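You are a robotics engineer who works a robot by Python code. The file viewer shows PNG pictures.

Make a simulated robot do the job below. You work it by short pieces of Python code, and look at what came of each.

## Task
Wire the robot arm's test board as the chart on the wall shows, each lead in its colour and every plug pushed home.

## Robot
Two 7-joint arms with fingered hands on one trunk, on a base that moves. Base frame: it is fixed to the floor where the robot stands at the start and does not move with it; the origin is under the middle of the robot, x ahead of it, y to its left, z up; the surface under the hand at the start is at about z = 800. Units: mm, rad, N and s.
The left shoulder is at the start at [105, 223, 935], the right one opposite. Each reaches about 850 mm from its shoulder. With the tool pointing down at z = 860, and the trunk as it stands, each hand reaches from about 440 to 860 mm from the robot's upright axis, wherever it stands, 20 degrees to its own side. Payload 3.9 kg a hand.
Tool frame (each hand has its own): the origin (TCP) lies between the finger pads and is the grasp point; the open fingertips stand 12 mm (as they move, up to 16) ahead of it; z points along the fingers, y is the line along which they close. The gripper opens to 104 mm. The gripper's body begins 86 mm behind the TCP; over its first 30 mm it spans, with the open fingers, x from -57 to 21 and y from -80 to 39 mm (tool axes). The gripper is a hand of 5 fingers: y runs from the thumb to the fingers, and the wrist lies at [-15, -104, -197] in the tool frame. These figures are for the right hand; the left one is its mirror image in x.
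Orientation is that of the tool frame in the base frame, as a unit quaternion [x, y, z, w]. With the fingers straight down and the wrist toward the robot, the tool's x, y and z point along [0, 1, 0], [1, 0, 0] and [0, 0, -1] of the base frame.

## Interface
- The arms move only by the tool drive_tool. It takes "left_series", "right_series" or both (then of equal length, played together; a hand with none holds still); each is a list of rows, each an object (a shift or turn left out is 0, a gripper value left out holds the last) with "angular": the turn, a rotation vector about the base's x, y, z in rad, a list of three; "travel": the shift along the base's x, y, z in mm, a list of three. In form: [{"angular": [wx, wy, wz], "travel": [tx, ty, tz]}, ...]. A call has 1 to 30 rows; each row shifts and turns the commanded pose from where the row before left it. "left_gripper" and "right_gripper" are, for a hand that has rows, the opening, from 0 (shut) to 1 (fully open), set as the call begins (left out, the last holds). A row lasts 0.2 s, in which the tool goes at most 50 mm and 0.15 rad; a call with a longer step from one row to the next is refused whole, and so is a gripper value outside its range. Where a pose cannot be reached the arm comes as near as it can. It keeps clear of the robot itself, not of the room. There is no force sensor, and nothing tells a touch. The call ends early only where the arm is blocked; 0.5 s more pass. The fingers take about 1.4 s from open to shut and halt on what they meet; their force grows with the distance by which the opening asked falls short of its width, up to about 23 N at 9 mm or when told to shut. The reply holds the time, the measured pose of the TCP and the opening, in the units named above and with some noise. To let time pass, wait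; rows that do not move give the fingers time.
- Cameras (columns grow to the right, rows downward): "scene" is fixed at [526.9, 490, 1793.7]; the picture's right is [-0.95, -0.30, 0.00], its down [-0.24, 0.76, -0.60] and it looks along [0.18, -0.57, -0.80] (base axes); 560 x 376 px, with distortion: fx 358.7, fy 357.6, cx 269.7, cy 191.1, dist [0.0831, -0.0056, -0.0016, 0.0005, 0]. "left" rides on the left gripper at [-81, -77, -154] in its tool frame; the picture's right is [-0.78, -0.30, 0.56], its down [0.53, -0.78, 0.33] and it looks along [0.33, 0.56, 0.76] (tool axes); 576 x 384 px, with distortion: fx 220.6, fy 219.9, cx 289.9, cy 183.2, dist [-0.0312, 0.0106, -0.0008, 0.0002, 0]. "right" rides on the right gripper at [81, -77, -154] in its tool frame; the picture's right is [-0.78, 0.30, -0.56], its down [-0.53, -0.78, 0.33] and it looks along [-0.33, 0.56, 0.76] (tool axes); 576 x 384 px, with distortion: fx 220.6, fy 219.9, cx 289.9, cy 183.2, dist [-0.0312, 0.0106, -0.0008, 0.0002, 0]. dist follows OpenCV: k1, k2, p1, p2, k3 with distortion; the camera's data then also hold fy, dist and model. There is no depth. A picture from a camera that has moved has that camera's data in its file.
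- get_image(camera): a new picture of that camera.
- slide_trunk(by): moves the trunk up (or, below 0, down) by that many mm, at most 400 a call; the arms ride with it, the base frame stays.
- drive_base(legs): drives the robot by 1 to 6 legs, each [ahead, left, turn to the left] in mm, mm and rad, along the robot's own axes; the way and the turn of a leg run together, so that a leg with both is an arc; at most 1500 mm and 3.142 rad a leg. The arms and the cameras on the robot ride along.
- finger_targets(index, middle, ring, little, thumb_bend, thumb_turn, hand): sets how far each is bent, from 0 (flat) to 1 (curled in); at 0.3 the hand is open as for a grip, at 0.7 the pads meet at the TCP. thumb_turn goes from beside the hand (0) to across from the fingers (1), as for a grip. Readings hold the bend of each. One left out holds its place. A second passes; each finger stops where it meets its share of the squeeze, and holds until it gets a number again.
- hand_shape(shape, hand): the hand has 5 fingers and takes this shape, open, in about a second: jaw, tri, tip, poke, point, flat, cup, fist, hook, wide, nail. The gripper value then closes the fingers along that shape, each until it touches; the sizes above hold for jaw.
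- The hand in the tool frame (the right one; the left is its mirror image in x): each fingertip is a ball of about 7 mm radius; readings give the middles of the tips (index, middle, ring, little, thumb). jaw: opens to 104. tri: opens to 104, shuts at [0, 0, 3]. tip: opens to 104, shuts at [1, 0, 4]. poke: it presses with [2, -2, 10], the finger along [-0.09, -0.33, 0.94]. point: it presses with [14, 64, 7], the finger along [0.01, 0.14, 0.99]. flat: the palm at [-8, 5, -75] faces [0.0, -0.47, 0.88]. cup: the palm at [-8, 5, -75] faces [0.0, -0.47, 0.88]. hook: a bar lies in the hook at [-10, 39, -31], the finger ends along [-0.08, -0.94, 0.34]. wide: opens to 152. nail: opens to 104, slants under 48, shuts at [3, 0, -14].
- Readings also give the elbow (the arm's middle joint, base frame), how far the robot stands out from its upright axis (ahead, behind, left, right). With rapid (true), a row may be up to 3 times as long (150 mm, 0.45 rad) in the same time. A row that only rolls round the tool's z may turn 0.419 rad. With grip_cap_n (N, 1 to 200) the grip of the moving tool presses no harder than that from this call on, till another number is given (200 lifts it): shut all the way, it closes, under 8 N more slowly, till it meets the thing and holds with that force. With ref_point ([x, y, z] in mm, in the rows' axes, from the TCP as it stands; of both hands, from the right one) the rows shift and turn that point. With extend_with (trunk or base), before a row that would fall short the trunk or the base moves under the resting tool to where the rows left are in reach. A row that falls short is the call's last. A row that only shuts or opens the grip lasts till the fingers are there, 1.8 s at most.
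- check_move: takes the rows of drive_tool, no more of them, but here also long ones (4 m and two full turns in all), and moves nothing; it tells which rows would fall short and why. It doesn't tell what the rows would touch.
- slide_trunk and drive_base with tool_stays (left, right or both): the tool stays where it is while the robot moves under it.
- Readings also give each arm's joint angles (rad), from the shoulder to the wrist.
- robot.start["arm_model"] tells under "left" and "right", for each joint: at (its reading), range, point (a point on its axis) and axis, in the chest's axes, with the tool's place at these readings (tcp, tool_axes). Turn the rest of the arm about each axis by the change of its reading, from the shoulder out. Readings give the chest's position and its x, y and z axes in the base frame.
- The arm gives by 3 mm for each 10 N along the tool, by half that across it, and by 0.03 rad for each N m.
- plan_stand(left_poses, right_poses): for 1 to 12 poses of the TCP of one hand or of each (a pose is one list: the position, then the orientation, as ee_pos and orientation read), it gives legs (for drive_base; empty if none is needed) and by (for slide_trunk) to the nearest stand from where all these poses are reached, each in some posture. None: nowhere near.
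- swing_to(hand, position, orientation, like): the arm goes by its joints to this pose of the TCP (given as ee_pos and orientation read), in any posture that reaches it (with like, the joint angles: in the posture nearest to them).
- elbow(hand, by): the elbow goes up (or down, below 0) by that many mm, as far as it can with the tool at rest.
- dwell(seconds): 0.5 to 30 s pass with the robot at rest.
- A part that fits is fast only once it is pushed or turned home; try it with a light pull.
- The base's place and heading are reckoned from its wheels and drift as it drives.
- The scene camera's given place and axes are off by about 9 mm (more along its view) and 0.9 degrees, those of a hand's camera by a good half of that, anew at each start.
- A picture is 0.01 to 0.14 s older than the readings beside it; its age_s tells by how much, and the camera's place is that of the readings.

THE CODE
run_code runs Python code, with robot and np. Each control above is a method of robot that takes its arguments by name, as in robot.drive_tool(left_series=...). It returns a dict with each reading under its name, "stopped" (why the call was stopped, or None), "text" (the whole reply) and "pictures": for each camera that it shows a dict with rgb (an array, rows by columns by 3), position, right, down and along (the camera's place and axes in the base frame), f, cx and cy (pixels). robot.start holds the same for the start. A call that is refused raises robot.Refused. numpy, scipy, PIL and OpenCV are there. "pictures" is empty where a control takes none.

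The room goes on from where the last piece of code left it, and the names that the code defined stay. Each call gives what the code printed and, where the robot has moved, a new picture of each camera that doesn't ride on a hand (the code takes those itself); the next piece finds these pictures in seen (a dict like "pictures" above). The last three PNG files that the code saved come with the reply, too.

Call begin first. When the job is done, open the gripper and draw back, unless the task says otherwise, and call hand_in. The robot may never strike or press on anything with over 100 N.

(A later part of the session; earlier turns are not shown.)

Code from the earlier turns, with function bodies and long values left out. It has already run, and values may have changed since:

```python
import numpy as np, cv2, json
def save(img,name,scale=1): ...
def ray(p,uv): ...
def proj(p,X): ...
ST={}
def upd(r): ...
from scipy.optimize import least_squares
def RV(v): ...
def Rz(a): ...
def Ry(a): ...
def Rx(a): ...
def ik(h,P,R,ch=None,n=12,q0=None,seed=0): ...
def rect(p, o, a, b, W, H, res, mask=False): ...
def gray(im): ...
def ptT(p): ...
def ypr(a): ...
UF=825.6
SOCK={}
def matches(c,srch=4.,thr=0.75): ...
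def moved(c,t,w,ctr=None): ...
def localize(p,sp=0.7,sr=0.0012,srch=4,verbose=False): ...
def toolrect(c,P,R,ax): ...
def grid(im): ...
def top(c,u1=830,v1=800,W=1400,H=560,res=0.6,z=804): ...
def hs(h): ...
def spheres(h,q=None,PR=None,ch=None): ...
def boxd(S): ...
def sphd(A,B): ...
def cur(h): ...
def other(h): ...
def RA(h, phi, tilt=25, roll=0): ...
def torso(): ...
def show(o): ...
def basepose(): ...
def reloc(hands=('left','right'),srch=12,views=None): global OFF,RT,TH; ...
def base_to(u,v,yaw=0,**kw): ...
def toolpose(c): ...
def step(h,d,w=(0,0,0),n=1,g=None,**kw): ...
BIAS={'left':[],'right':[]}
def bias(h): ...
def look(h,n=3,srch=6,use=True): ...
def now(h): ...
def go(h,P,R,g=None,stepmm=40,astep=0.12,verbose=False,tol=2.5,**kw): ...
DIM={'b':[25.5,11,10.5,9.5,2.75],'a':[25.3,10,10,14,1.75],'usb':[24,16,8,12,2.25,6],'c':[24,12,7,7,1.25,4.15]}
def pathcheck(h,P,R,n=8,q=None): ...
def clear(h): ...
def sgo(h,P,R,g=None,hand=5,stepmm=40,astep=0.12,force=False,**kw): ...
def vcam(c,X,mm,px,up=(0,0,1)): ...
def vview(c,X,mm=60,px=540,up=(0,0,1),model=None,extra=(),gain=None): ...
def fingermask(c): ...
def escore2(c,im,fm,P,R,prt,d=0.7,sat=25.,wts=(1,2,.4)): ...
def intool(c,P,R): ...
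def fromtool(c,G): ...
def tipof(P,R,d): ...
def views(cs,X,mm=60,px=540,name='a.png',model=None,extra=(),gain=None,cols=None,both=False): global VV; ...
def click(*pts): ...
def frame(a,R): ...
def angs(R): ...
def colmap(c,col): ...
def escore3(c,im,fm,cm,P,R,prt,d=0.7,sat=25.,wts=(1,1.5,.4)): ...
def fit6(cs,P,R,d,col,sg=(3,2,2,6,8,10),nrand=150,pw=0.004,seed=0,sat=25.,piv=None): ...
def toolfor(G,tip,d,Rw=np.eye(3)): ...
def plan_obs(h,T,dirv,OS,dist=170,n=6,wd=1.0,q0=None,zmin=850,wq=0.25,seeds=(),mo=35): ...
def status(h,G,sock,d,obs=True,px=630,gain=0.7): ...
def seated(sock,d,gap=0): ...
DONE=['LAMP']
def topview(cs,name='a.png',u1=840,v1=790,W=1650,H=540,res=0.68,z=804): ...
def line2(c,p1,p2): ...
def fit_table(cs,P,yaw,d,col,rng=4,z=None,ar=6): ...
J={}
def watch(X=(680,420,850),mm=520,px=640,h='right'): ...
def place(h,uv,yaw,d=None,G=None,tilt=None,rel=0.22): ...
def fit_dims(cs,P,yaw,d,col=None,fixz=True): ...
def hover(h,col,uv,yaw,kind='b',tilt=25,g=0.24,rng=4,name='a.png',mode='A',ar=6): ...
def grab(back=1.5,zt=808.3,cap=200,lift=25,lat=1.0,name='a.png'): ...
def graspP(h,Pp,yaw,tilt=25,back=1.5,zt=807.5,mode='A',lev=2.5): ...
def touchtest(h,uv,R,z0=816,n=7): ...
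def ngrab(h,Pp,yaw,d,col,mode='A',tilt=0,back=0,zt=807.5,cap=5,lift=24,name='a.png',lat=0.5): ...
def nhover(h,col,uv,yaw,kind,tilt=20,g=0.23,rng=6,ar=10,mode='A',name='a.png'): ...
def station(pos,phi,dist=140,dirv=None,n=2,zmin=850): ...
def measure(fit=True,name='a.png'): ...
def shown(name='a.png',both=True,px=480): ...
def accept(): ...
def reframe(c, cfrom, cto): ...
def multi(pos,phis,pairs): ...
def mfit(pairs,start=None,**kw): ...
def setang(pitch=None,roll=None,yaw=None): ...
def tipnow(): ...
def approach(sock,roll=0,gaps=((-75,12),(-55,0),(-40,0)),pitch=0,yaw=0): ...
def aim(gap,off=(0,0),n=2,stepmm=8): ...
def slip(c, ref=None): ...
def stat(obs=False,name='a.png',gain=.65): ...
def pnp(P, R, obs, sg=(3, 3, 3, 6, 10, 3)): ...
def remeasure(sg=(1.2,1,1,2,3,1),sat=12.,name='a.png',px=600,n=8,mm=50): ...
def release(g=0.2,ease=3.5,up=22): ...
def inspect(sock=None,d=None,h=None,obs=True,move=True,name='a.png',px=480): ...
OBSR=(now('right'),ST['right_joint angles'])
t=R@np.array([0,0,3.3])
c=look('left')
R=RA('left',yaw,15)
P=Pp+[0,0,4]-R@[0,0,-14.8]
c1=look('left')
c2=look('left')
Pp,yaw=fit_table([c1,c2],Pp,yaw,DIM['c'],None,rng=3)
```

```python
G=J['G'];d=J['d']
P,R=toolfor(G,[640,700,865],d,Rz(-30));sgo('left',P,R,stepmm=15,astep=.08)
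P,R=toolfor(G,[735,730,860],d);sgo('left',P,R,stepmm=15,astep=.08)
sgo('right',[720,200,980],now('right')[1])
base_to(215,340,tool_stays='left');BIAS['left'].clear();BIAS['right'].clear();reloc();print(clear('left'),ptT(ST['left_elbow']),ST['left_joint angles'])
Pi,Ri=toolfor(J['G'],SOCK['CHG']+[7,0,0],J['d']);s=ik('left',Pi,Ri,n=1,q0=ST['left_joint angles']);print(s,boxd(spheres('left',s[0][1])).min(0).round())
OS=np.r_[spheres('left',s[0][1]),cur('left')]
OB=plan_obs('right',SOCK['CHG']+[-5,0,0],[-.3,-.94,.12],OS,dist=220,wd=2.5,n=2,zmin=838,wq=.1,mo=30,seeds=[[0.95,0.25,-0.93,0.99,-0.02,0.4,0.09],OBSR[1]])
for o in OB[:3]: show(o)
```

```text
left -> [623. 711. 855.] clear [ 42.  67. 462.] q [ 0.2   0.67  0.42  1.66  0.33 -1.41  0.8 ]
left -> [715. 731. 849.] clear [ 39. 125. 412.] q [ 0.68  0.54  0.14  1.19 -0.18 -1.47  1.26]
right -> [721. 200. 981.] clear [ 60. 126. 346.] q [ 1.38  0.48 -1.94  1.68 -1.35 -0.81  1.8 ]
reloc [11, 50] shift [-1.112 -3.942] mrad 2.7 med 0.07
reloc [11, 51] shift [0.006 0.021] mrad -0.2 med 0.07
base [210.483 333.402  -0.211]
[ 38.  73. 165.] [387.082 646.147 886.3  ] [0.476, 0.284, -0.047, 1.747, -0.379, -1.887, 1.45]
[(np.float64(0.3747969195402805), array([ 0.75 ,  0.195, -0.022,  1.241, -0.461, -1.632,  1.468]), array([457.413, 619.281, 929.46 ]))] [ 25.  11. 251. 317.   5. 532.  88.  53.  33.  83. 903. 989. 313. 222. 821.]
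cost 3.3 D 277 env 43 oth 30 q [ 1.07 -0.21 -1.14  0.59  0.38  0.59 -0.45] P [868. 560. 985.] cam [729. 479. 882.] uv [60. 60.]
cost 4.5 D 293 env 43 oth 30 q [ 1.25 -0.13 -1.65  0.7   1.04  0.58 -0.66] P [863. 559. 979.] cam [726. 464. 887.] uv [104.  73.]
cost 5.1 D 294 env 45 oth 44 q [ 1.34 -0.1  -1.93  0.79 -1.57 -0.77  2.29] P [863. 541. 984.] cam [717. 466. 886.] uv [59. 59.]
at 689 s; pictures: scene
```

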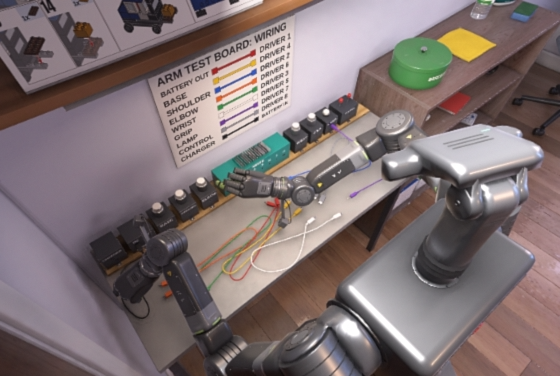

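```python
MODS=[(767,706,874.5),(690,612.5,874.5),(601,543,874.5),(526.5,468,874.5),(451.5,393,874.5),(366.5,89,888),(62.7,3.7,874.5),(-12,-71,874.5),(-87,-146,874.5),(-165,-256,874.5)]
KF=[]
for a,b,z in MODS:
    KF+=[(np.array([UF+16,a,z]),0),(np.array([UF+16,b,z]),0),(np.array([UF+45,a,z]),0),(np.array([UF+45,b,z]),0),(np.array([UF-9,(a+b)/2,815.3]),1)]
KF+=[(np.array([UF+33,228+dv,905]),2) for dv in ()]
def keymatch(c,key,srch=4.):
    out=[];res=.3;s=int(srch/res)
    for X,kind in KF:
        if np.linalg.norm(X-c['position'])>260: continue
        hu,hv=(30,20) if kind==0 else (17,30)
        T,m=rect(key,X+[hu*res,hv*res,0],[0,-1,0],[-1,0,0],2*hv+1,2*hu+1,res,True)
        su=0 if kind==0 else s
        S,m2=rect(c,X+[(hu+su)*res,(hv+s)*res,0],[0,-1,0],[-1,0,0],2*(hv+s)+1,2*(hu+su)+1,res,True)
        if not(m.all() and m2.all()): continue
        T=gray(T);S=gray(S)
        if kind==0:
            T=np.gradient(T.mean(0))[None].astype(np.float32);S=np.gradient(S.mean(0))[None].astype(np.float32)
            if np.abs(T).max()<1.5: continue
        cr=cv2.matchTemplate(S,T,cv2.TM_CCOEFF_NORMED);_,mx,_,(i,l)=cv2.minMaxLoc(cr)
        if mx<.8 or i in(0,2*s) or (kind==1 and l in(0,2*s)): continue
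        dx=0.5*(cr[l,i-1]-cr[l,i+1])/(cr[l,i-1]-2*cr[l,i]+cr[l,i+1]);dy=0.5*(cr[l-1,i]-cr[l+1,i])/(cr[l-1,i]-2*cr[l,i]+cr[l+1,i]) if kind else 0
        out.append((X,kind,proj(c,X+[-(l+dy-su)*res,-(i+dx-s)*res,0])[0]))
    return out
def keyloc(c,key,verbose=True):
    ms=keymatch(c,key)
    if len(ms)<3:
        if verbose: print('keyloc: too few',len(ms))
        return c
    Xs=np.array([m[0] for m in ms]);W=np.array([[0,1] if m[1]==0 else [1,1] for m in ms]);rays=np.array([ray(c,m[2]) for m in ms])
    def f(x):
        r=rays@RV(x[3:]/500).T;o=c['position']+x[:3];Y=o+r*((Xs[:,2]-o[2])/r[:,2])[:,None]
        return np.r_[((Y-Xs)[:,:2]*W).ravel()/.2,x/[.9,.9,.9,.5,.5,.5]]
    o=least_squares(f,np.zeros(6),loss='soft_l1');q=moved(c,o.x[:3],o.x[3:]/500);q['Pt'],q['Rt']=toolpose(q)
    if verbose: print('keyloc',len(ms),'shift',(q['Pt']-c['Pt']).round(2),'res',np.round(np.percentile(np.abs(o.fun[:-6][W.ravel()>0])*.2,[50,90]),2))
    q['kshift']=q['Pt']-c['Pt'];return q
def approach(sock,roll=0,gaps=((-75,12),(-55,0),(-42,0)),pitch=0,yaw=0):
    h=J['h'];J['sock']=sock;J['Rw']=Rz(yaw)@Ry(pitch)@Rx(roll);BIAS[h][:]=BIAS[h][-2:];J['key']=None
    for i,(g,dz) in enumerate(gaps):
        P,R=toolfor(J['G'],SOCK[sock]+[g,0,dz],J['d'],J['Rw'])
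        if i==0: sgo(h,P,R,stepmm=22,astep=.1)
        else: go(h,P,R,stepmm=10)
        c=look(h,5);print('gap',g,'matches',c['nm'],'bias',BIAS[h][-1].round(1) if c['nm']>=10 else None)
        if c['nm']>=10 or J['key'] is None: J['key']=c
def own(n=5):
    h=J['h'];c=look(h,n,use=False)
    if c['nm']<10 and J.get('key') is not None:
        c=keyloc(c,J['key'])
        if 'kshift' in c: BIAS[h].append(bias(h)+c['kshift'])
    return c
def remeasure(sg=(1.2,1,1,2,3,1),sat=12.,name='a.png',px=560,n=8,mm=50):
    h=J['h'];cO=look(other(h),n);cH=own(n);P,R=fromtool(cH,J['G']);s=SOCK[J['sock']]
    Pf,Rf=fit6([cO,cH],P,R,J['d'],J['col'],sg=sg,sat=sat,nrand=60)
    J.update(cO=cO,cH=cH,Pf=Pf,Rf=Rf);print('matches',cO['nm'],cH['nm'],'tip-sock',(tipof(Pf,Rf,J['d'])-s).round(2),angs(Rf),'w',ST[h+'_width'])
    views([cO,cH],s+[-14,0,0],mm=mm,px=px,model=(Pf,Rf,J['d'],(255,255,0) if J['col'] not in('white','yellow','grey') else (255,0,255)),extra=[s],gain=.6,name=name)
approach('CHG',gaps=((-90,10),(-75,0),(-60,0)))
ob=OB[2];sgo('right',[800,460,985],ob['R']);sgo('right',ob['P']+[0,-4,0],ob['R'],stepmm=15)
aim(-9);own();aim(-7);upd(robot.dwell(seconds=.5));remeasure(sg=(1.5,1.2,2,3,6,2))
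```

```text
left -> [715. 740. 845.] clear [ 34.  73. 174.] q [ 0.47  0.3  -0.03  1.73 -0.36 -1.86  1.44]
gap -90 matches 10 bias [-0.4 -0.9  1.2]
gap -75 matches 10 bias [-1.  -0.8  0.8]
gap -60 matches 10 bias [-0.1 -0.7  2.1]
right -> [799. 460. 985.] clear [ 56. 119. 123.] q [ 1.36  0.27 -1.91  1.4  -1.44 -0.81  1.94]
right -> [864. 537. 984.] clear [ 46. 108.  82.] q [ 1.32 -0.07 -1.88  0.83 -1.61 -0.75  2.26]
tip [-8.9 -0.4  1.2]
keyloc 6 shift [-1.93  1.16 -0.75] res [0.02 0.17]
tip [-7.4 -0.8  0.4]
keyloc 5 shift [-0.    0.45 -0.74] res [0.03 0.05]
fit6 d [-0.8 -0.5 -0.8 -1.1  4.3 -0.1] scores [0.514 0.513 0.513]
matches 20 0 tip-sock [-8.   -1.29 -2.1 ] [-1.2  4.  -0.1] w 7.8
at 700 s; pictures: scene, a.png
```

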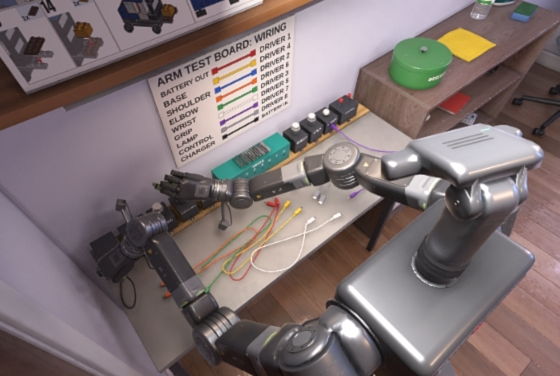

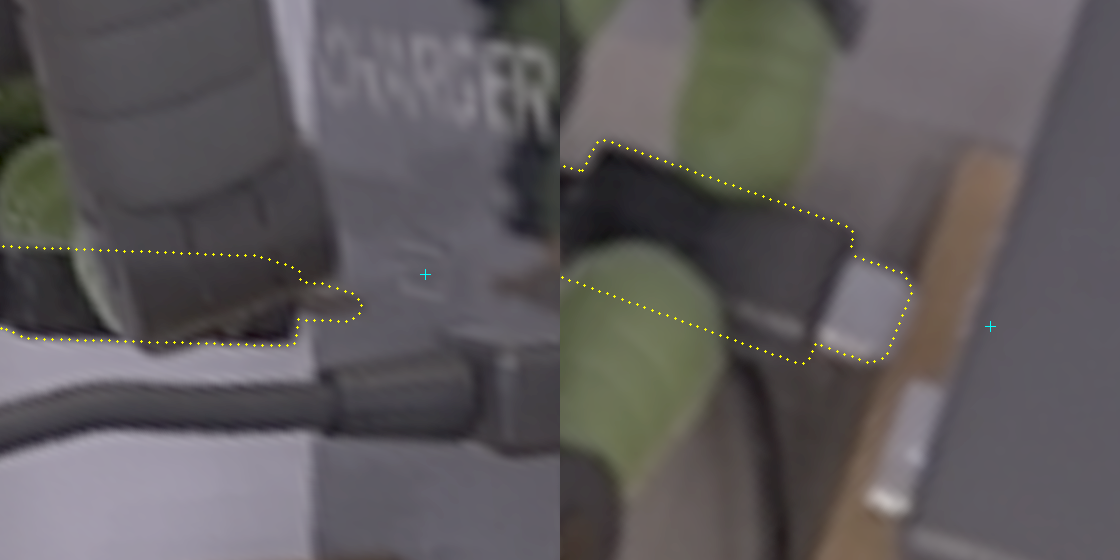

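```python
setang(roll=-.5);accept();step('left',[0,0,0],g=0,grip_cap_n=15)
aim(-7,n=1);own();aim(-4,stepmm=2);upd(robot.dwell(seconds=.5));remeasure()
```

```text
tip [-7.1  0.6 -1.2]
keyloc 6 shift [-1.27 -0.32  0.4 ] res [0.05 0.07]
tip [-3.7 -0.8  0.1]
keyloc 6 shift [-1.02  0.57 -0.51] res [0.07 0.1 ]
fit6 d [ 0.  -0.2 -0.8 -0.2  1.1 -0.1] scores [0.472 0.472 0.471]
matches 21 0 tip-sock [-4.76 -0.35 -1.41] [-0.2  1.3 -0.1] w 6.7
at 704 s; pictures: scene, a.png
```

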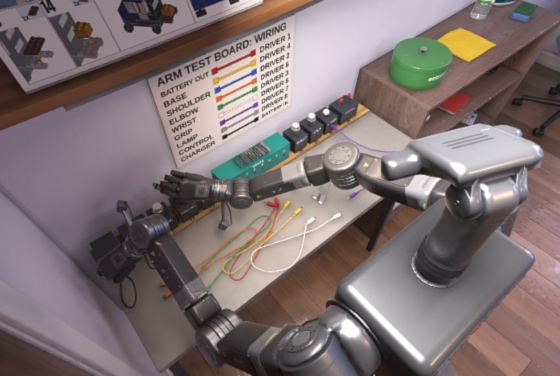

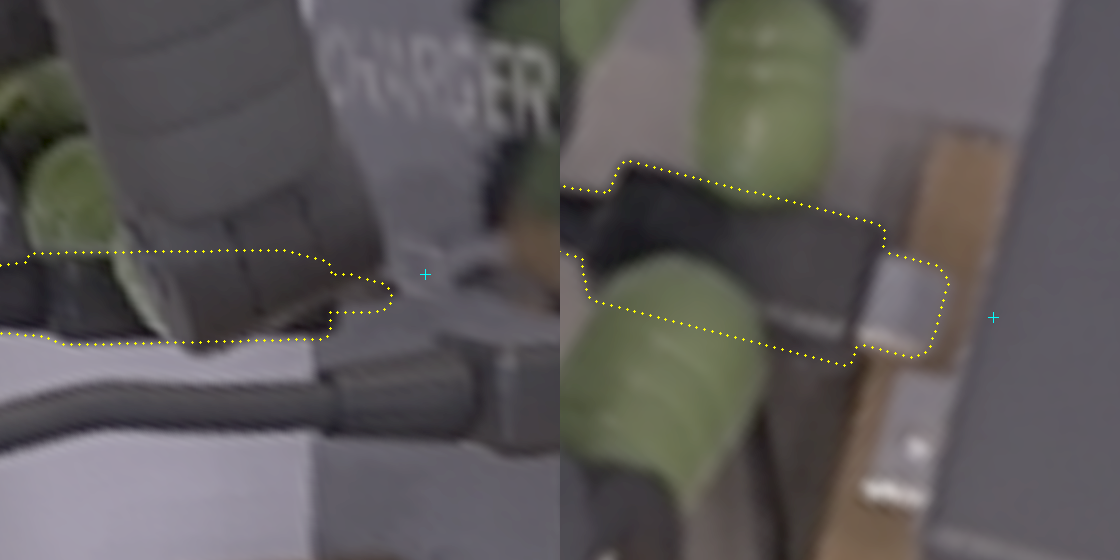

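```python
accept();step('left',[2.3,.3,1.5],n=3);upd(robot.dwell(seconds=.5));remeasure(mm=40)
```

```text
keyloc 6 shift [-0.41 -0.98  0.05] res [0.05 0.11]
fit6 d [ 0.  -0.1  0.1  0.1  1.  -0.1] scores [0.462 0.462 0.461]
matches 20 0 tip-sock [-2.11  0.78 -0.18] [-0.   2.2 -0.1] w 6.7
at 705 s; pictures: scene, a.png
```

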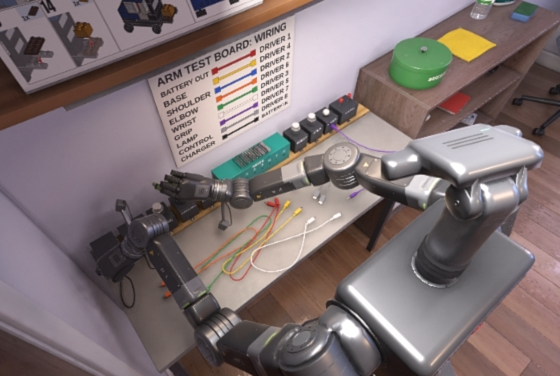

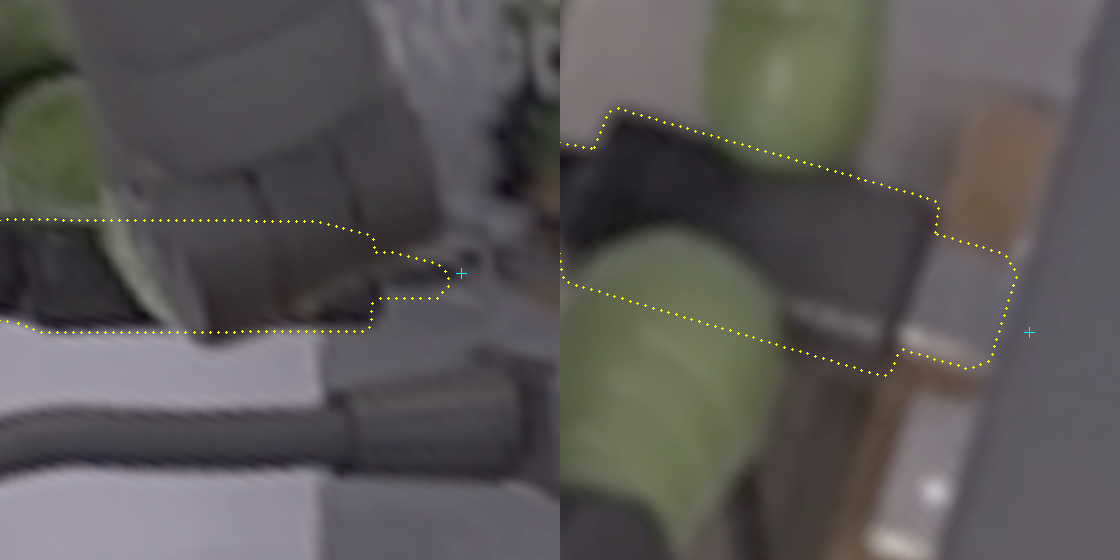

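```python
accept();step('left',[1.2,-.6,0],n=2);step('left',[4.3,0,0],n=5);remeasure(sg=(2,1,1,2,4,1))
```

```text
keyloc 5 shift [ 0.   -0.42  0.44] res [0.04 0.08]
fit6 d [-0.5  1.3  1.  -0.   4.5  0.2] scores [0.388 0.388 0.374]
matches 17 0 tip-sock [ 0.98  2.2  -0.31] [-0.   6.7  0. ] w 6.7
at 707 s; pictures: scene, a.png
```

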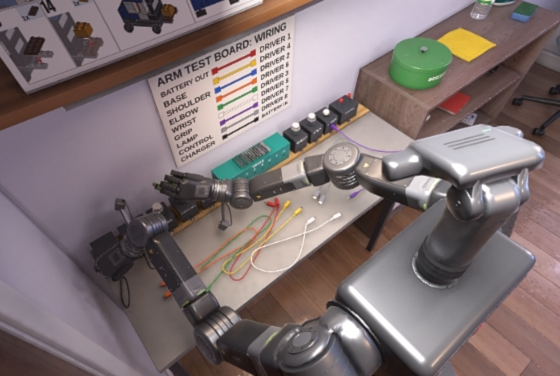

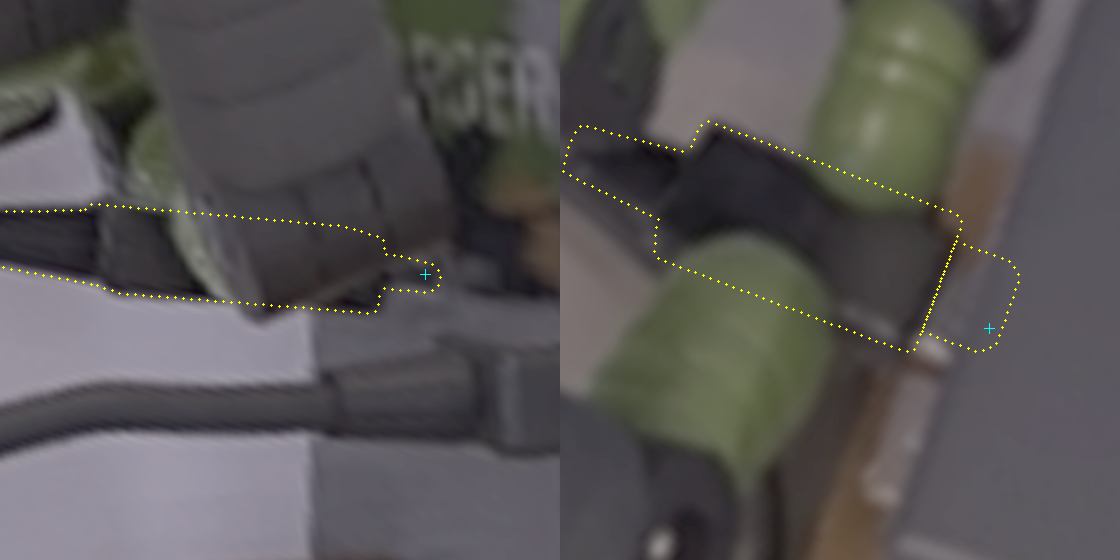

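```python
step('left',[0,-1.4,-1.6],n=3);upd(robot.dwell(seconds=.5));remeasure(sg=(2,1,1,2,4,1))
```

```text
keyloc 5 shift [0.   0.43 0.49] res [0.07 0.09]
fit6 d [-0.4  1.5  0.6 -1.   4.3  0.2] scores [0.385 0.385 0.367]
matches 18 0 tip-sock [ 0.97  2.22 -0.96] [-0.9  6.4 -0. ] w 6.4
at 708 s; pictures: scene, a.png
```

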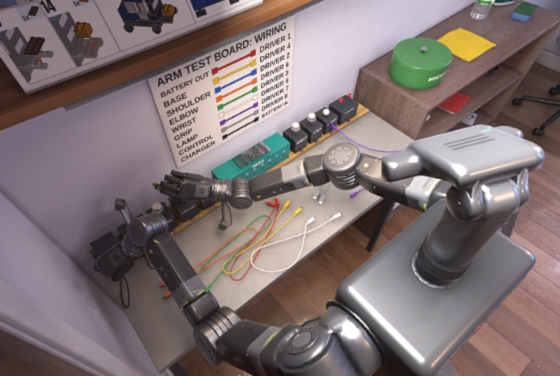

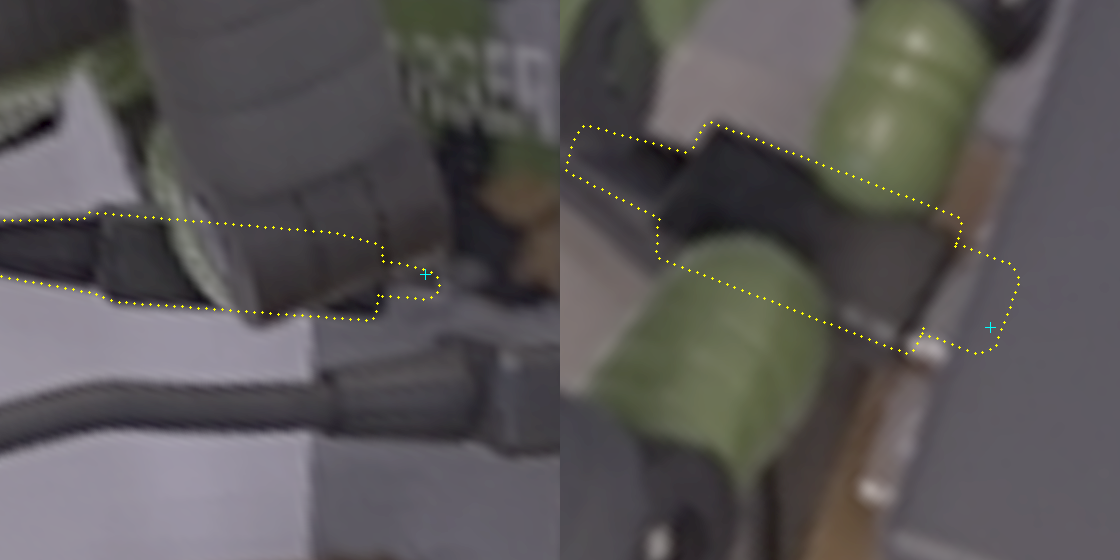

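```python
accept();step('left',[-3,0,0],n=3);step('left',[-8,0,0],n=3);upd(robot.dwell(seconds=.5));remeasure(sg=(2,1.5,1.5,5,5,1),mm=56,px=700)
print(ST['left_fingertips'][0],ST['left_fingertips'][4]);cH=J['cH'];print('tips in plug frame',((cH['Pt']+cH['tips'][[0,4]]@cH['Rt'].T-J['Pf'])@J['Rf']).round(1))
```

```text
keyloc 6 shift [-0.06  0.24  0.41] res [0.05 0.16]
fit6 d [-0.1 -1.5 -1.3 -0.6  0.9  0.2] scores [0.497 0.497 0.497]
matches 20 0 tip-sock [-8.1  -2.56 -4.25] [-2.1  7.3  0.1] w 5.8
[-3.6, 10.5, -12.5] [-2.1, -12.6, -15.0]
tips in plug frame [[ -1.3  12.6   4.5]
 [ -2.6 -10.6   6. ]]
at 711 s; pictures: scene, a.png
```

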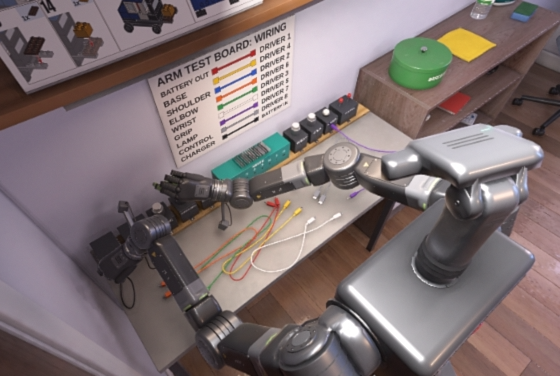

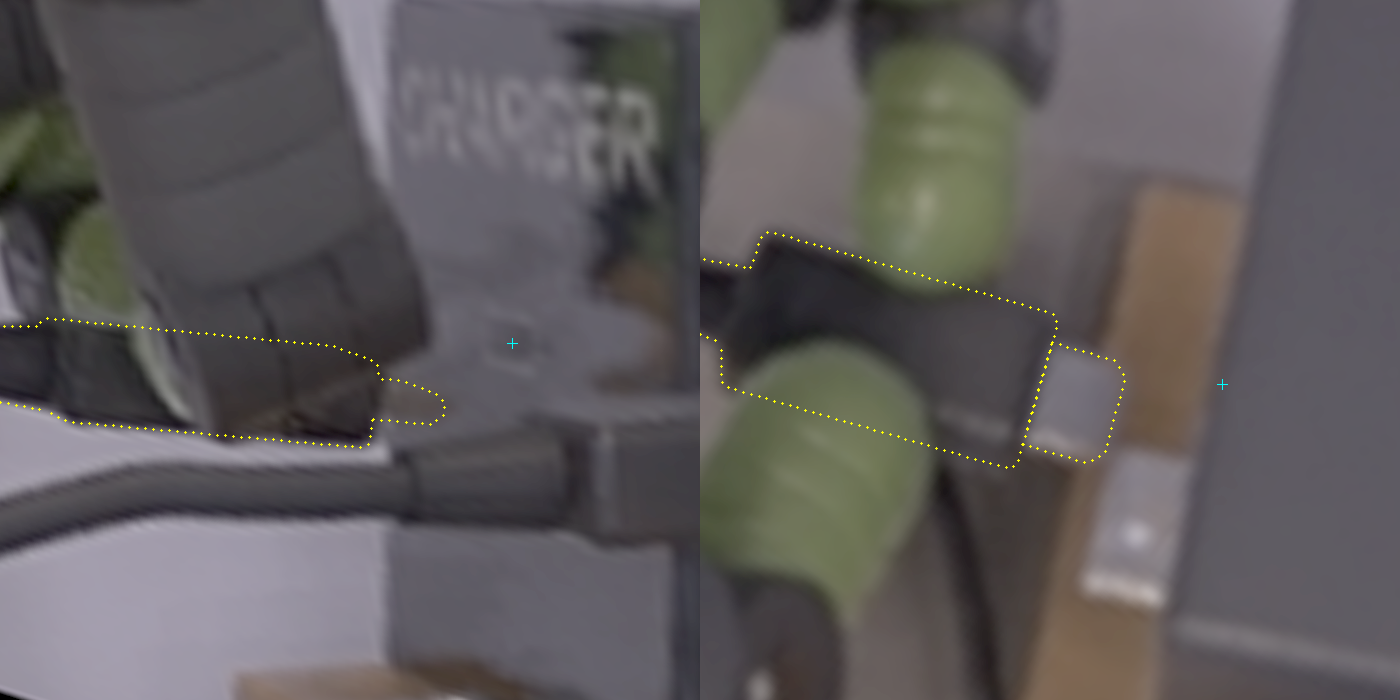

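```python
setang(roll=-.5);accept();step('left',[-3,0,0],g=0,grip_cap_n=200);J['Rw']=Ry(-1.5)
aim(-10,n=1);own();aim(-4,stepmm=2);upd(robot.dwell(seconds=.5));remeasure()
```

```text
tip [-10.2  -0.1   0.8]
keyloc 6 shift [ 0.41 -0.08 -0.35] res [0.05 0.13]
tip [-4.  -0.8 -0.1]
keyloc 6 shift [-0.54  0.58 -0.65] res [0.03 0.06]
fit6 d [-0.8 -0.2 -0.3 -0.7  0.6 -0. ] scores [0.475 0.475 0.475]
matches 22 0 tip-sock [-5.19 -0.5  -1.3 ] [-0.7 -1.   0.1] w 5.7
at 714 s; pictures: scene, a.png
```

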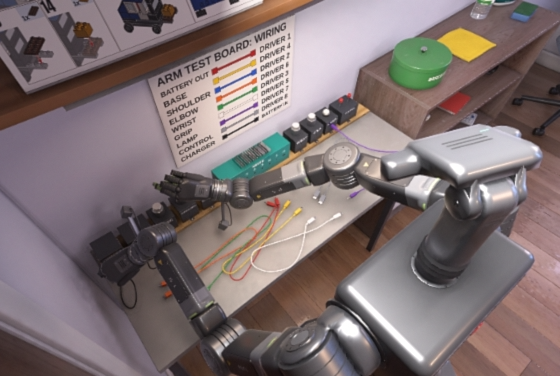

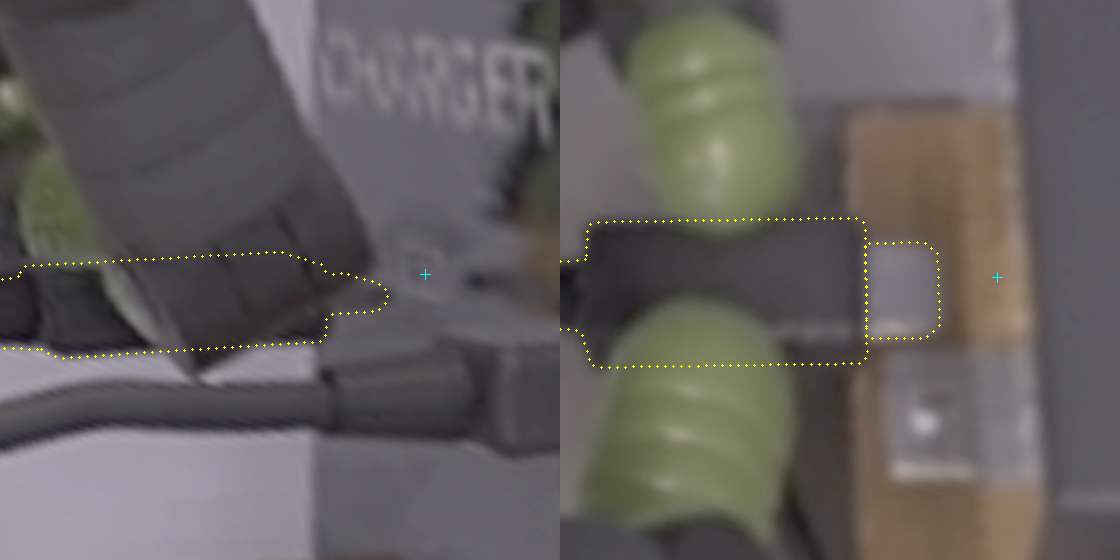

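```python
import io,contextlib
def servo(gap=-1.5,off=(0,0),tol=.35,n=6):
    h=J['h'];s=SOCK[J['sock']]+[gap,off[0],off[1]]
    for i in range(n):
        e=s-tipof(J['Pf'],J['Rf'],J['d']);print('err',e.round(2),angs(J['Rf']))
        if np.abs(e[1:]).max()<tol and abs(e[0])<.9: return True
        accept();step(h,e*[1,.85,.85],n=max(1,int(np.linalg.norm(e)/1.2)));upd(robot.dwell(seconds=.5))
        with contextlib.redirect_stdout(io.StringIO()): remeasure(sg=(1,.7,.7,1,1.5,.5),n=6)
    print('err',(s-tipof(J['Pf'],J['Rf'],J['d'])).round(2));return False
if servo(-1.5,(0,0.05)):
    accept();step('left',[3,-.2,-.2],n=4);upd(robot.dwell(seconds=.5));remeasure(sg=(2,1,1,2,4,1))
```

```text
err [3.69 0.5  1.35] [-0.7 -1.   0.1]
err [ 0.   -0.06 -0.28] [-0.8 -1.   0.1]
keyloc 6 shift [ 0.05  0.15 -0.17] res [0.03 0.07]
fit6 d [-0.3  0.1  0.  -0.6 -0.5 -0.2] scores [0.417 0.417 0.417]
matches 19 0 tip-sock [ 0.06  0.31 -0.14] [-1.3 -1.5  0. ] w 5.1
at 717 s; pictures: scene, a.png
```

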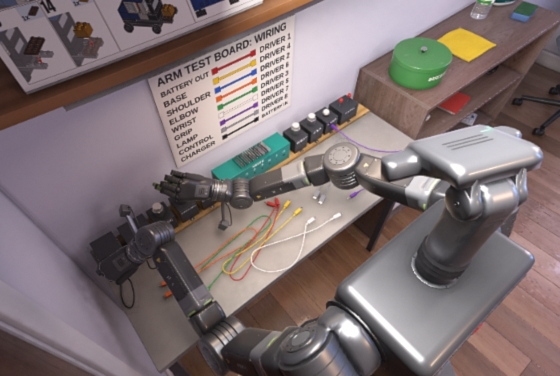

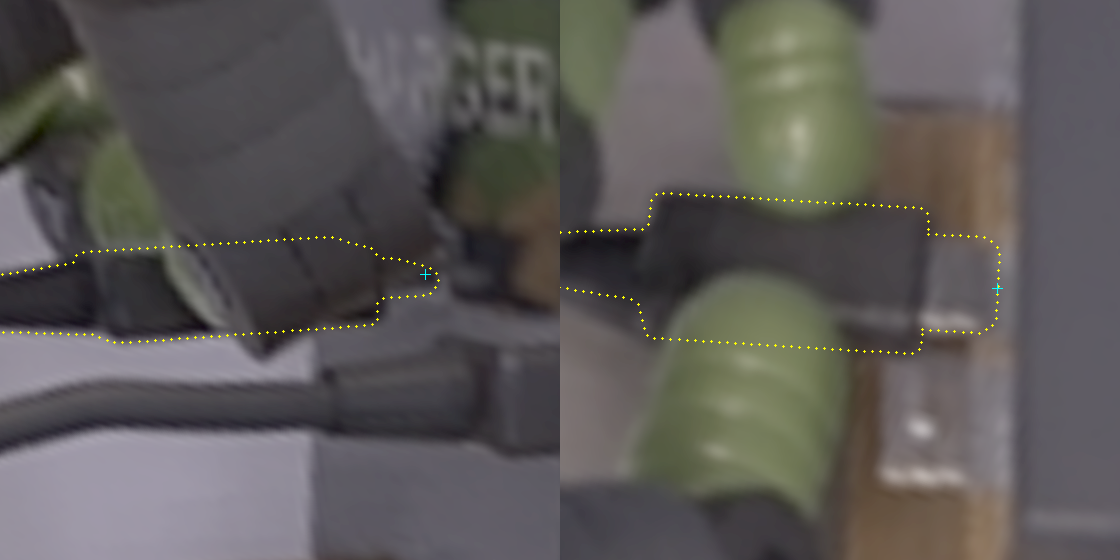

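```python
accept();step('left',[2.5,-.7,-.6],n=4);upd(robot.dwell(seconds=.5));remeasure(sg=(2,1,1,2,4,1))
```

```text
keyloc 6 shift [ 0.44 -0.21  0.21] res [0.03 0.08]
fit6 d [ 0.   0.   0.1 -0.4 -0.9  0.1] scores [0.42 0.42 0.42]
matches 17 0 tip-sock [1.56 0.08 0.01] [-1.7 -2.4  0.1] w 5.1
at 719 s; pictures: scene, a.png
```

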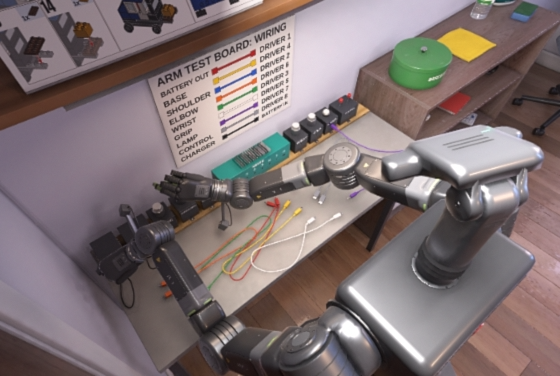

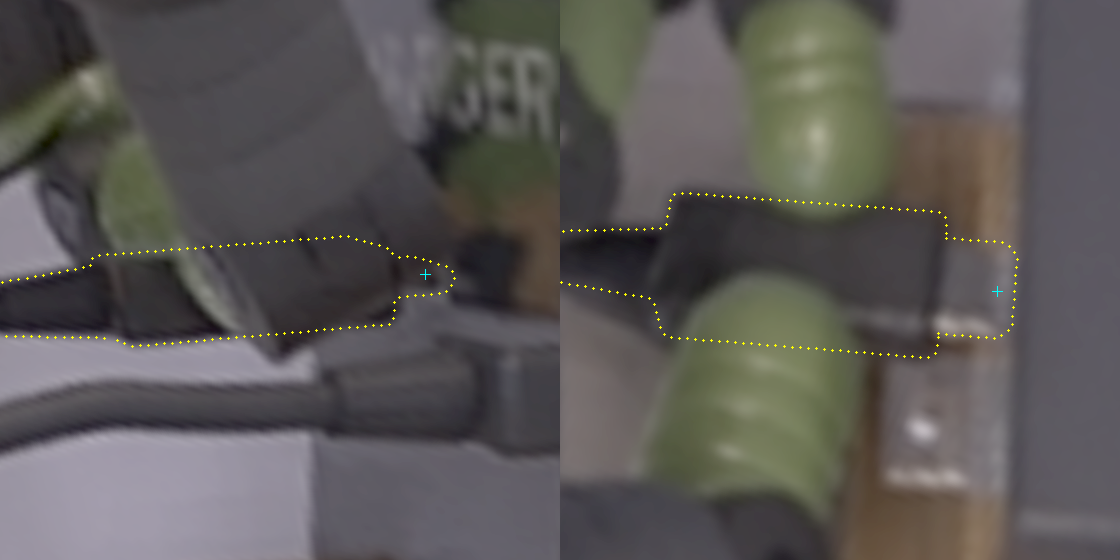

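```python
def pushloop(depth,n=6,du=2.2,ff=.2,gain=.5):
    h=J['h'];s=SOCK[J['sock']];sg=1 if h=='left' else -1;hist=[]
    for i in range(n):
        accept();e=(s-J['Pf'])[1:];e=np.clip(e*gain,-.7,.7)
        step(h,[du,e[0]-sg*ff,e[1]-ff],n=3);upd(robot.dwell(seconds=.5))
        with contextlib.redirect_stdout(io.StringIO()): remeasure(sg=(2,.8,.8,1.5,2.5,.7),n=6)
        t=tipof(J['Pf'],J['Rf'],J['d'])-s;hist.append(t[0]);tp=J['cH']['tips'][[0,4]]@J['cH']['Rt'].T+J['cH']['Pt']
        print('depth',t.round(2),angs(J['Rf']),'tips u',(tp[:,0]-UF).round(1),'w',ST[h+'_width'])
        if t[0]>=depth-.25 or (len(hist)>2 and hist[-1]-hist[-3]<.5) or abs(angs(J['Rf'])[:2]).max()>7: break
pushloop(6.5)
```

```text
depth [ 1.98 -0.12 -0.38] [-2.7 -1.8  0.1] tips u [-15.6 -19.3] w 4.8
depth [ 2.   -0.08 -0.9 ] [-2.6 -1.   0.1] tips u [-15.5 -17.5] w 4.8
depth [ 5.24 -0.08 -1.12] [-2.1  0.4  0.1] tips u [-12.6 -14.6] w 4.8
depth [ 5.66 -0.5  -1.79] [-1.6  3.4  0. ] tips u [-12.  -13.6] w 4.9
depth [ 5.54 -0.49 -2.27] [-1.2  4.5 -0.1] tips u [-11.5 -13. ] w 5.0
at 725 s; pictures: scene, a.png
```

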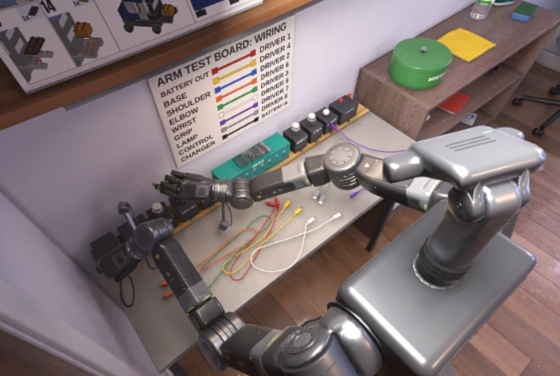

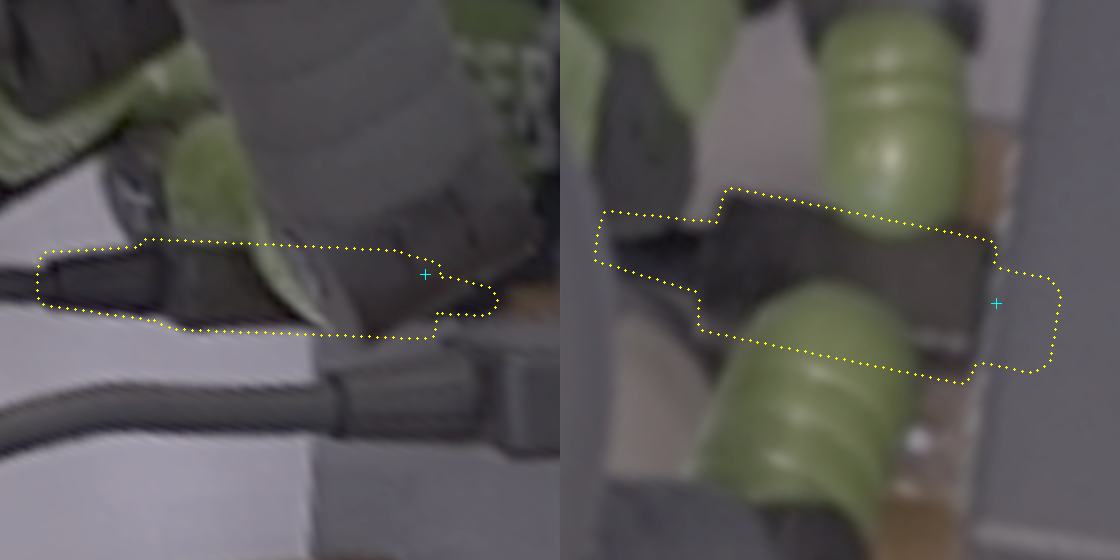

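```python
release(0.2,7.5);step('left',[-22,12,24],n=2);cs=inspect(px=420,move=False)
```

```text
[21, 0]
at 730 s; pictures: scene, a.png
```

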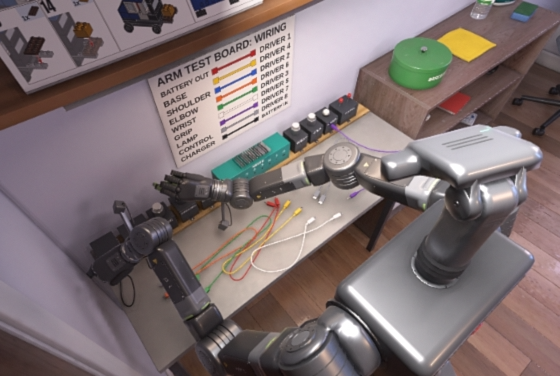

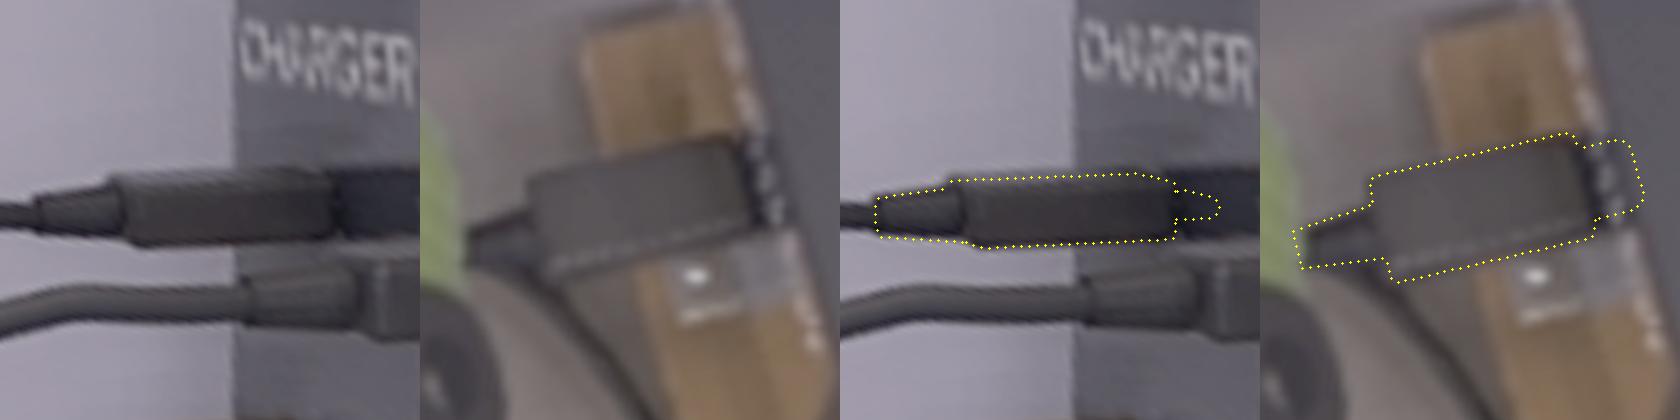

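```python
DONE.append('CHG')
sgo('right',[790,430,985],now('right')[1]);sgo('right',[700,250,990],RA('right',95,35))
sgo('left',[720,700,930],RA('left',-15,22),stepmm=20);upd(robot.hand_shape(shape='tip',hand='left'));step('left',[0,0,0],g=0.22)
def rebase(u,v,yaw=0,**kw):
    base_to(u,v,yaw,**kw);BIAS['left'].clear();BIAS['right'].clear();reloc();print('clear',clear('left'),clear('right'))
rebase(185,120)
sgo('left',[690,560,930],RA('left',-65,10));c1=look('left')
sgo('left',[670,400,900],RA('left',-75,10));c2=look('left');cR=look('right')
topview([c1,c2,cR]);save(topview([c2],None,u1=790,v1=450,W=1000,H=800,res=0.3),'b.png')
```

```text
right -> [789. 428. 985.] clear [ 52. 113. 150.] q [ 1.31  0.37 -1.84  1.48 -1.52 -0.78  1.93]
right -> [700. 250. 990.] clear [144. 215. 323.] q [ 1.88  0.9  -1.96  2.01  1.16 -0.55  1.5 ]
left -> [720. 701. 928.] clear [ 62.  61. 327.] q [ 0.52  0.32 -0.02  1.96 -0.22 -1.9   1.26]
reloc [17, 92] shift [0.901 3.619] mrad -1.3 med 0.05
reloc [16, 93] shift [-0.017  0.118] mrad -0.4 med 0.05
base [186.627 123.104  -0.304]
clear [118.  90. 328.] [160. 209. 328.]
left -> [689. 561. 930.] clear [120. 141. 418.] q [ 0.47  0.64  0.2   1.81  0.54 -1.64  0.43]
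left -> [670. 400. 900.] clear [ 89. 119. 272.] q [ 0.42  0.46 -0.05  2.05  0.41 -1.7   0.56]
at 752 s; pictures: scene, a.png, b.png
```

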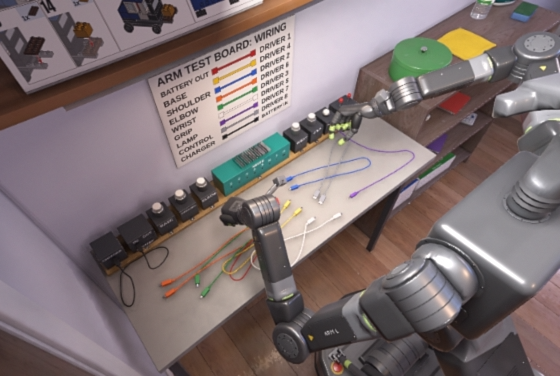

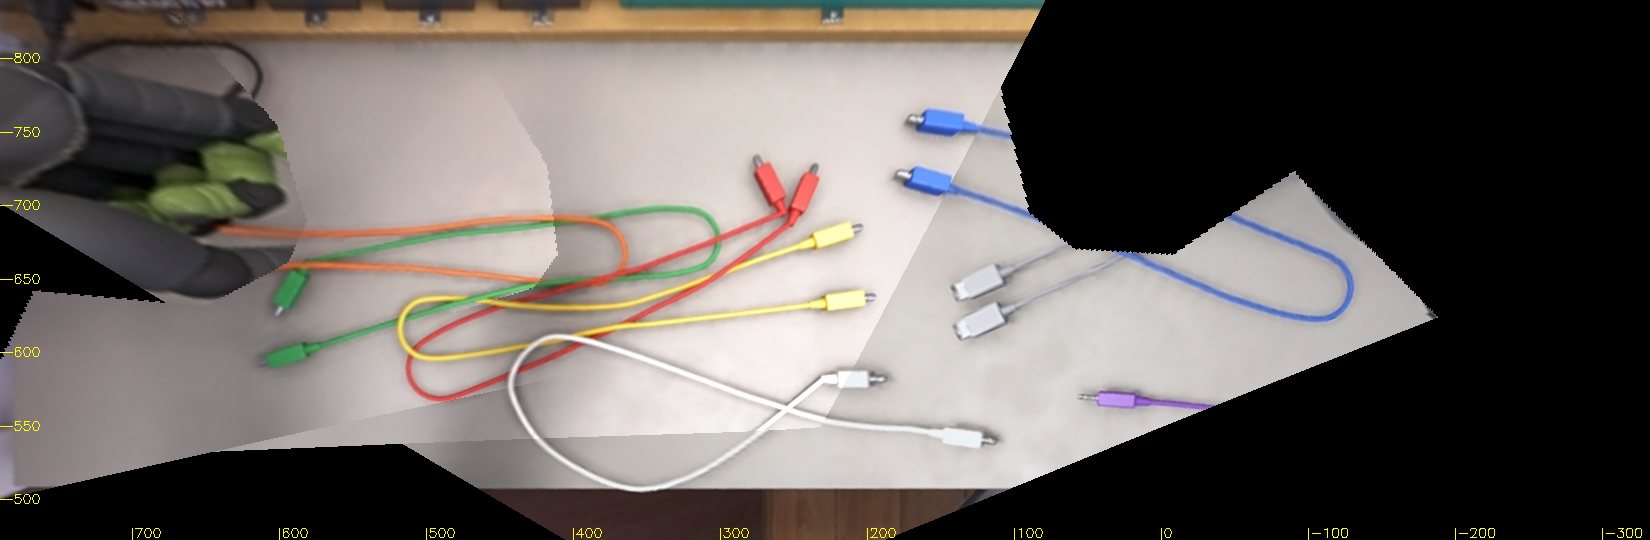

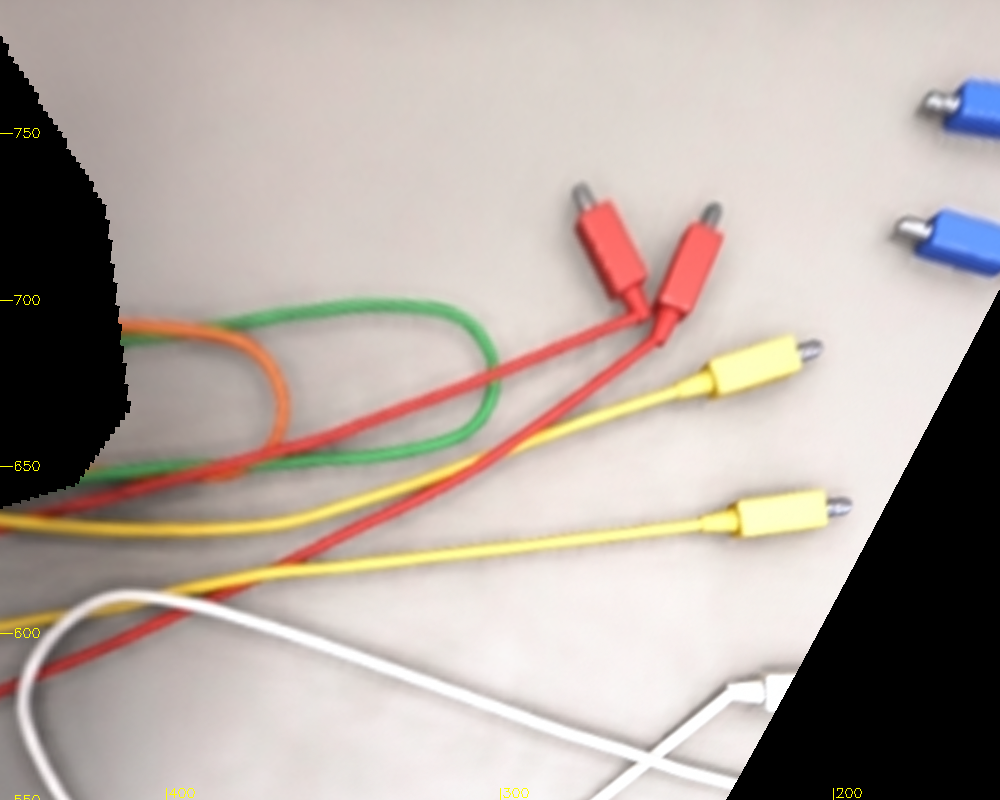

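```python
sgo('right',[660,-60,980],RA('right',90,25))
sgo('left',[700,300,900],RA('left',-130,0))
hover('left','red',(714,266),25,'b',tilt=0,mode='B',g=0.175,name='b.png')
grab(back=-4,zt=810,lat=0)
```

```text
right -> [660. -59. 980.] clear [172. 228. 338.] q [ 2.02  1.1  -2.06  2.1   1.19 -0.71  1.35]
left -> [701. 300. 899.] clear [ 89.  95. 305.] q [ 0.67  0.47 -0.33  1.8   0.85 -1.57 -0.17]
left -> [748. 282. 876.] clear [ 40. 100. 307.] q [ 0.84  0.4  -0.39  1.39  1.1  -1.5  -0.73]
plug [714.  267.4] yaw 27.2 score 0.62
matches 36 29 bias [-0.3 -0.6  1.2] clear [ 28.  90. 307.]
tips [[724.2, 255.7, 810.8], [708.9, 284.7, 810.0]]
width 4.2 [-2.1, 7.6, 4.0] [0.3, -10.8, 2.7]
at 764 s; pictures: scene, b.png, a.png
```

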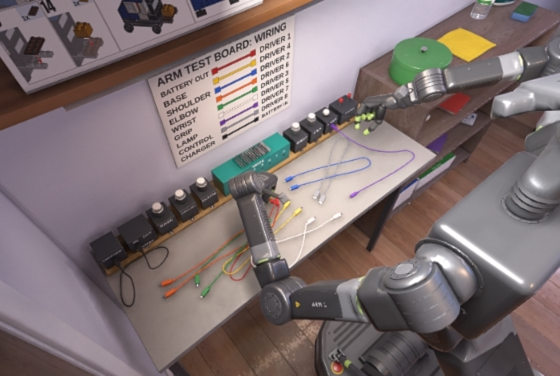

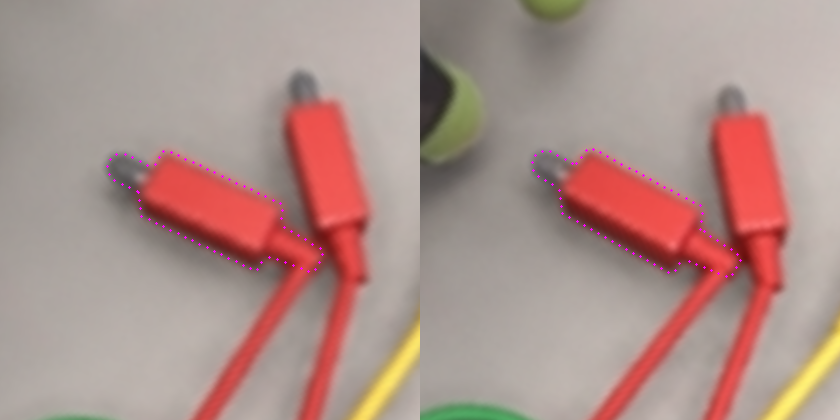

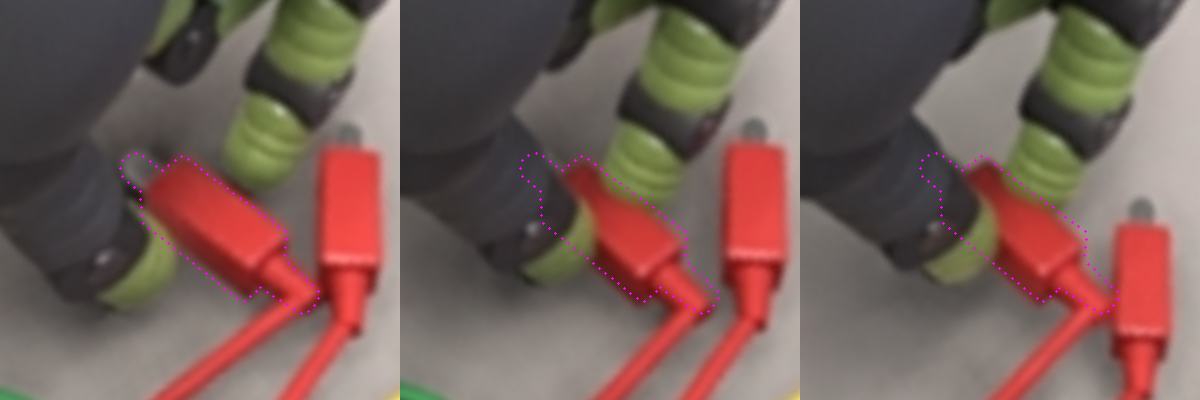

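```python
place('left',(738,385),-15)
sgo('left',[690,400,900],RA('left',-130,5));sgo('left',[670,420,900],RA('left',-60,20))
hover('left','red',(738,385),-15,'b',tilt=25,rng=6,ar=10)
```

```text
left -> [742. 384. 837.] clear [ 26. 113. 408.] q [ 1.1   0.42 -0.5   0.69  1.32 -1.82 -1.75]
left -> [690. 398. 901.] clear [ 87. 130. 410.] q [ 0.62  0.67 -0.18  1.69  1.12 -1.53 -0.33]
left -> [670. 420. 899.] clear [ 89. 138. 368.] q [ 0.33  0.51  0.01  2.1   0.4  -1.61  0.86]
left -> [696. 395. 876.] clear [ 65.  94. 301.] q [ 0.41  0.19 -0.25  1.97 -0.43 -1.82  1.47]
plug [748.5 381.9] yaw 18.8 score 0.69
matches 21 24 bias [-1.5 -0.   0.9] clear [ 26.  82. 310.]
at 783 s; pictures: scene, a.png
```

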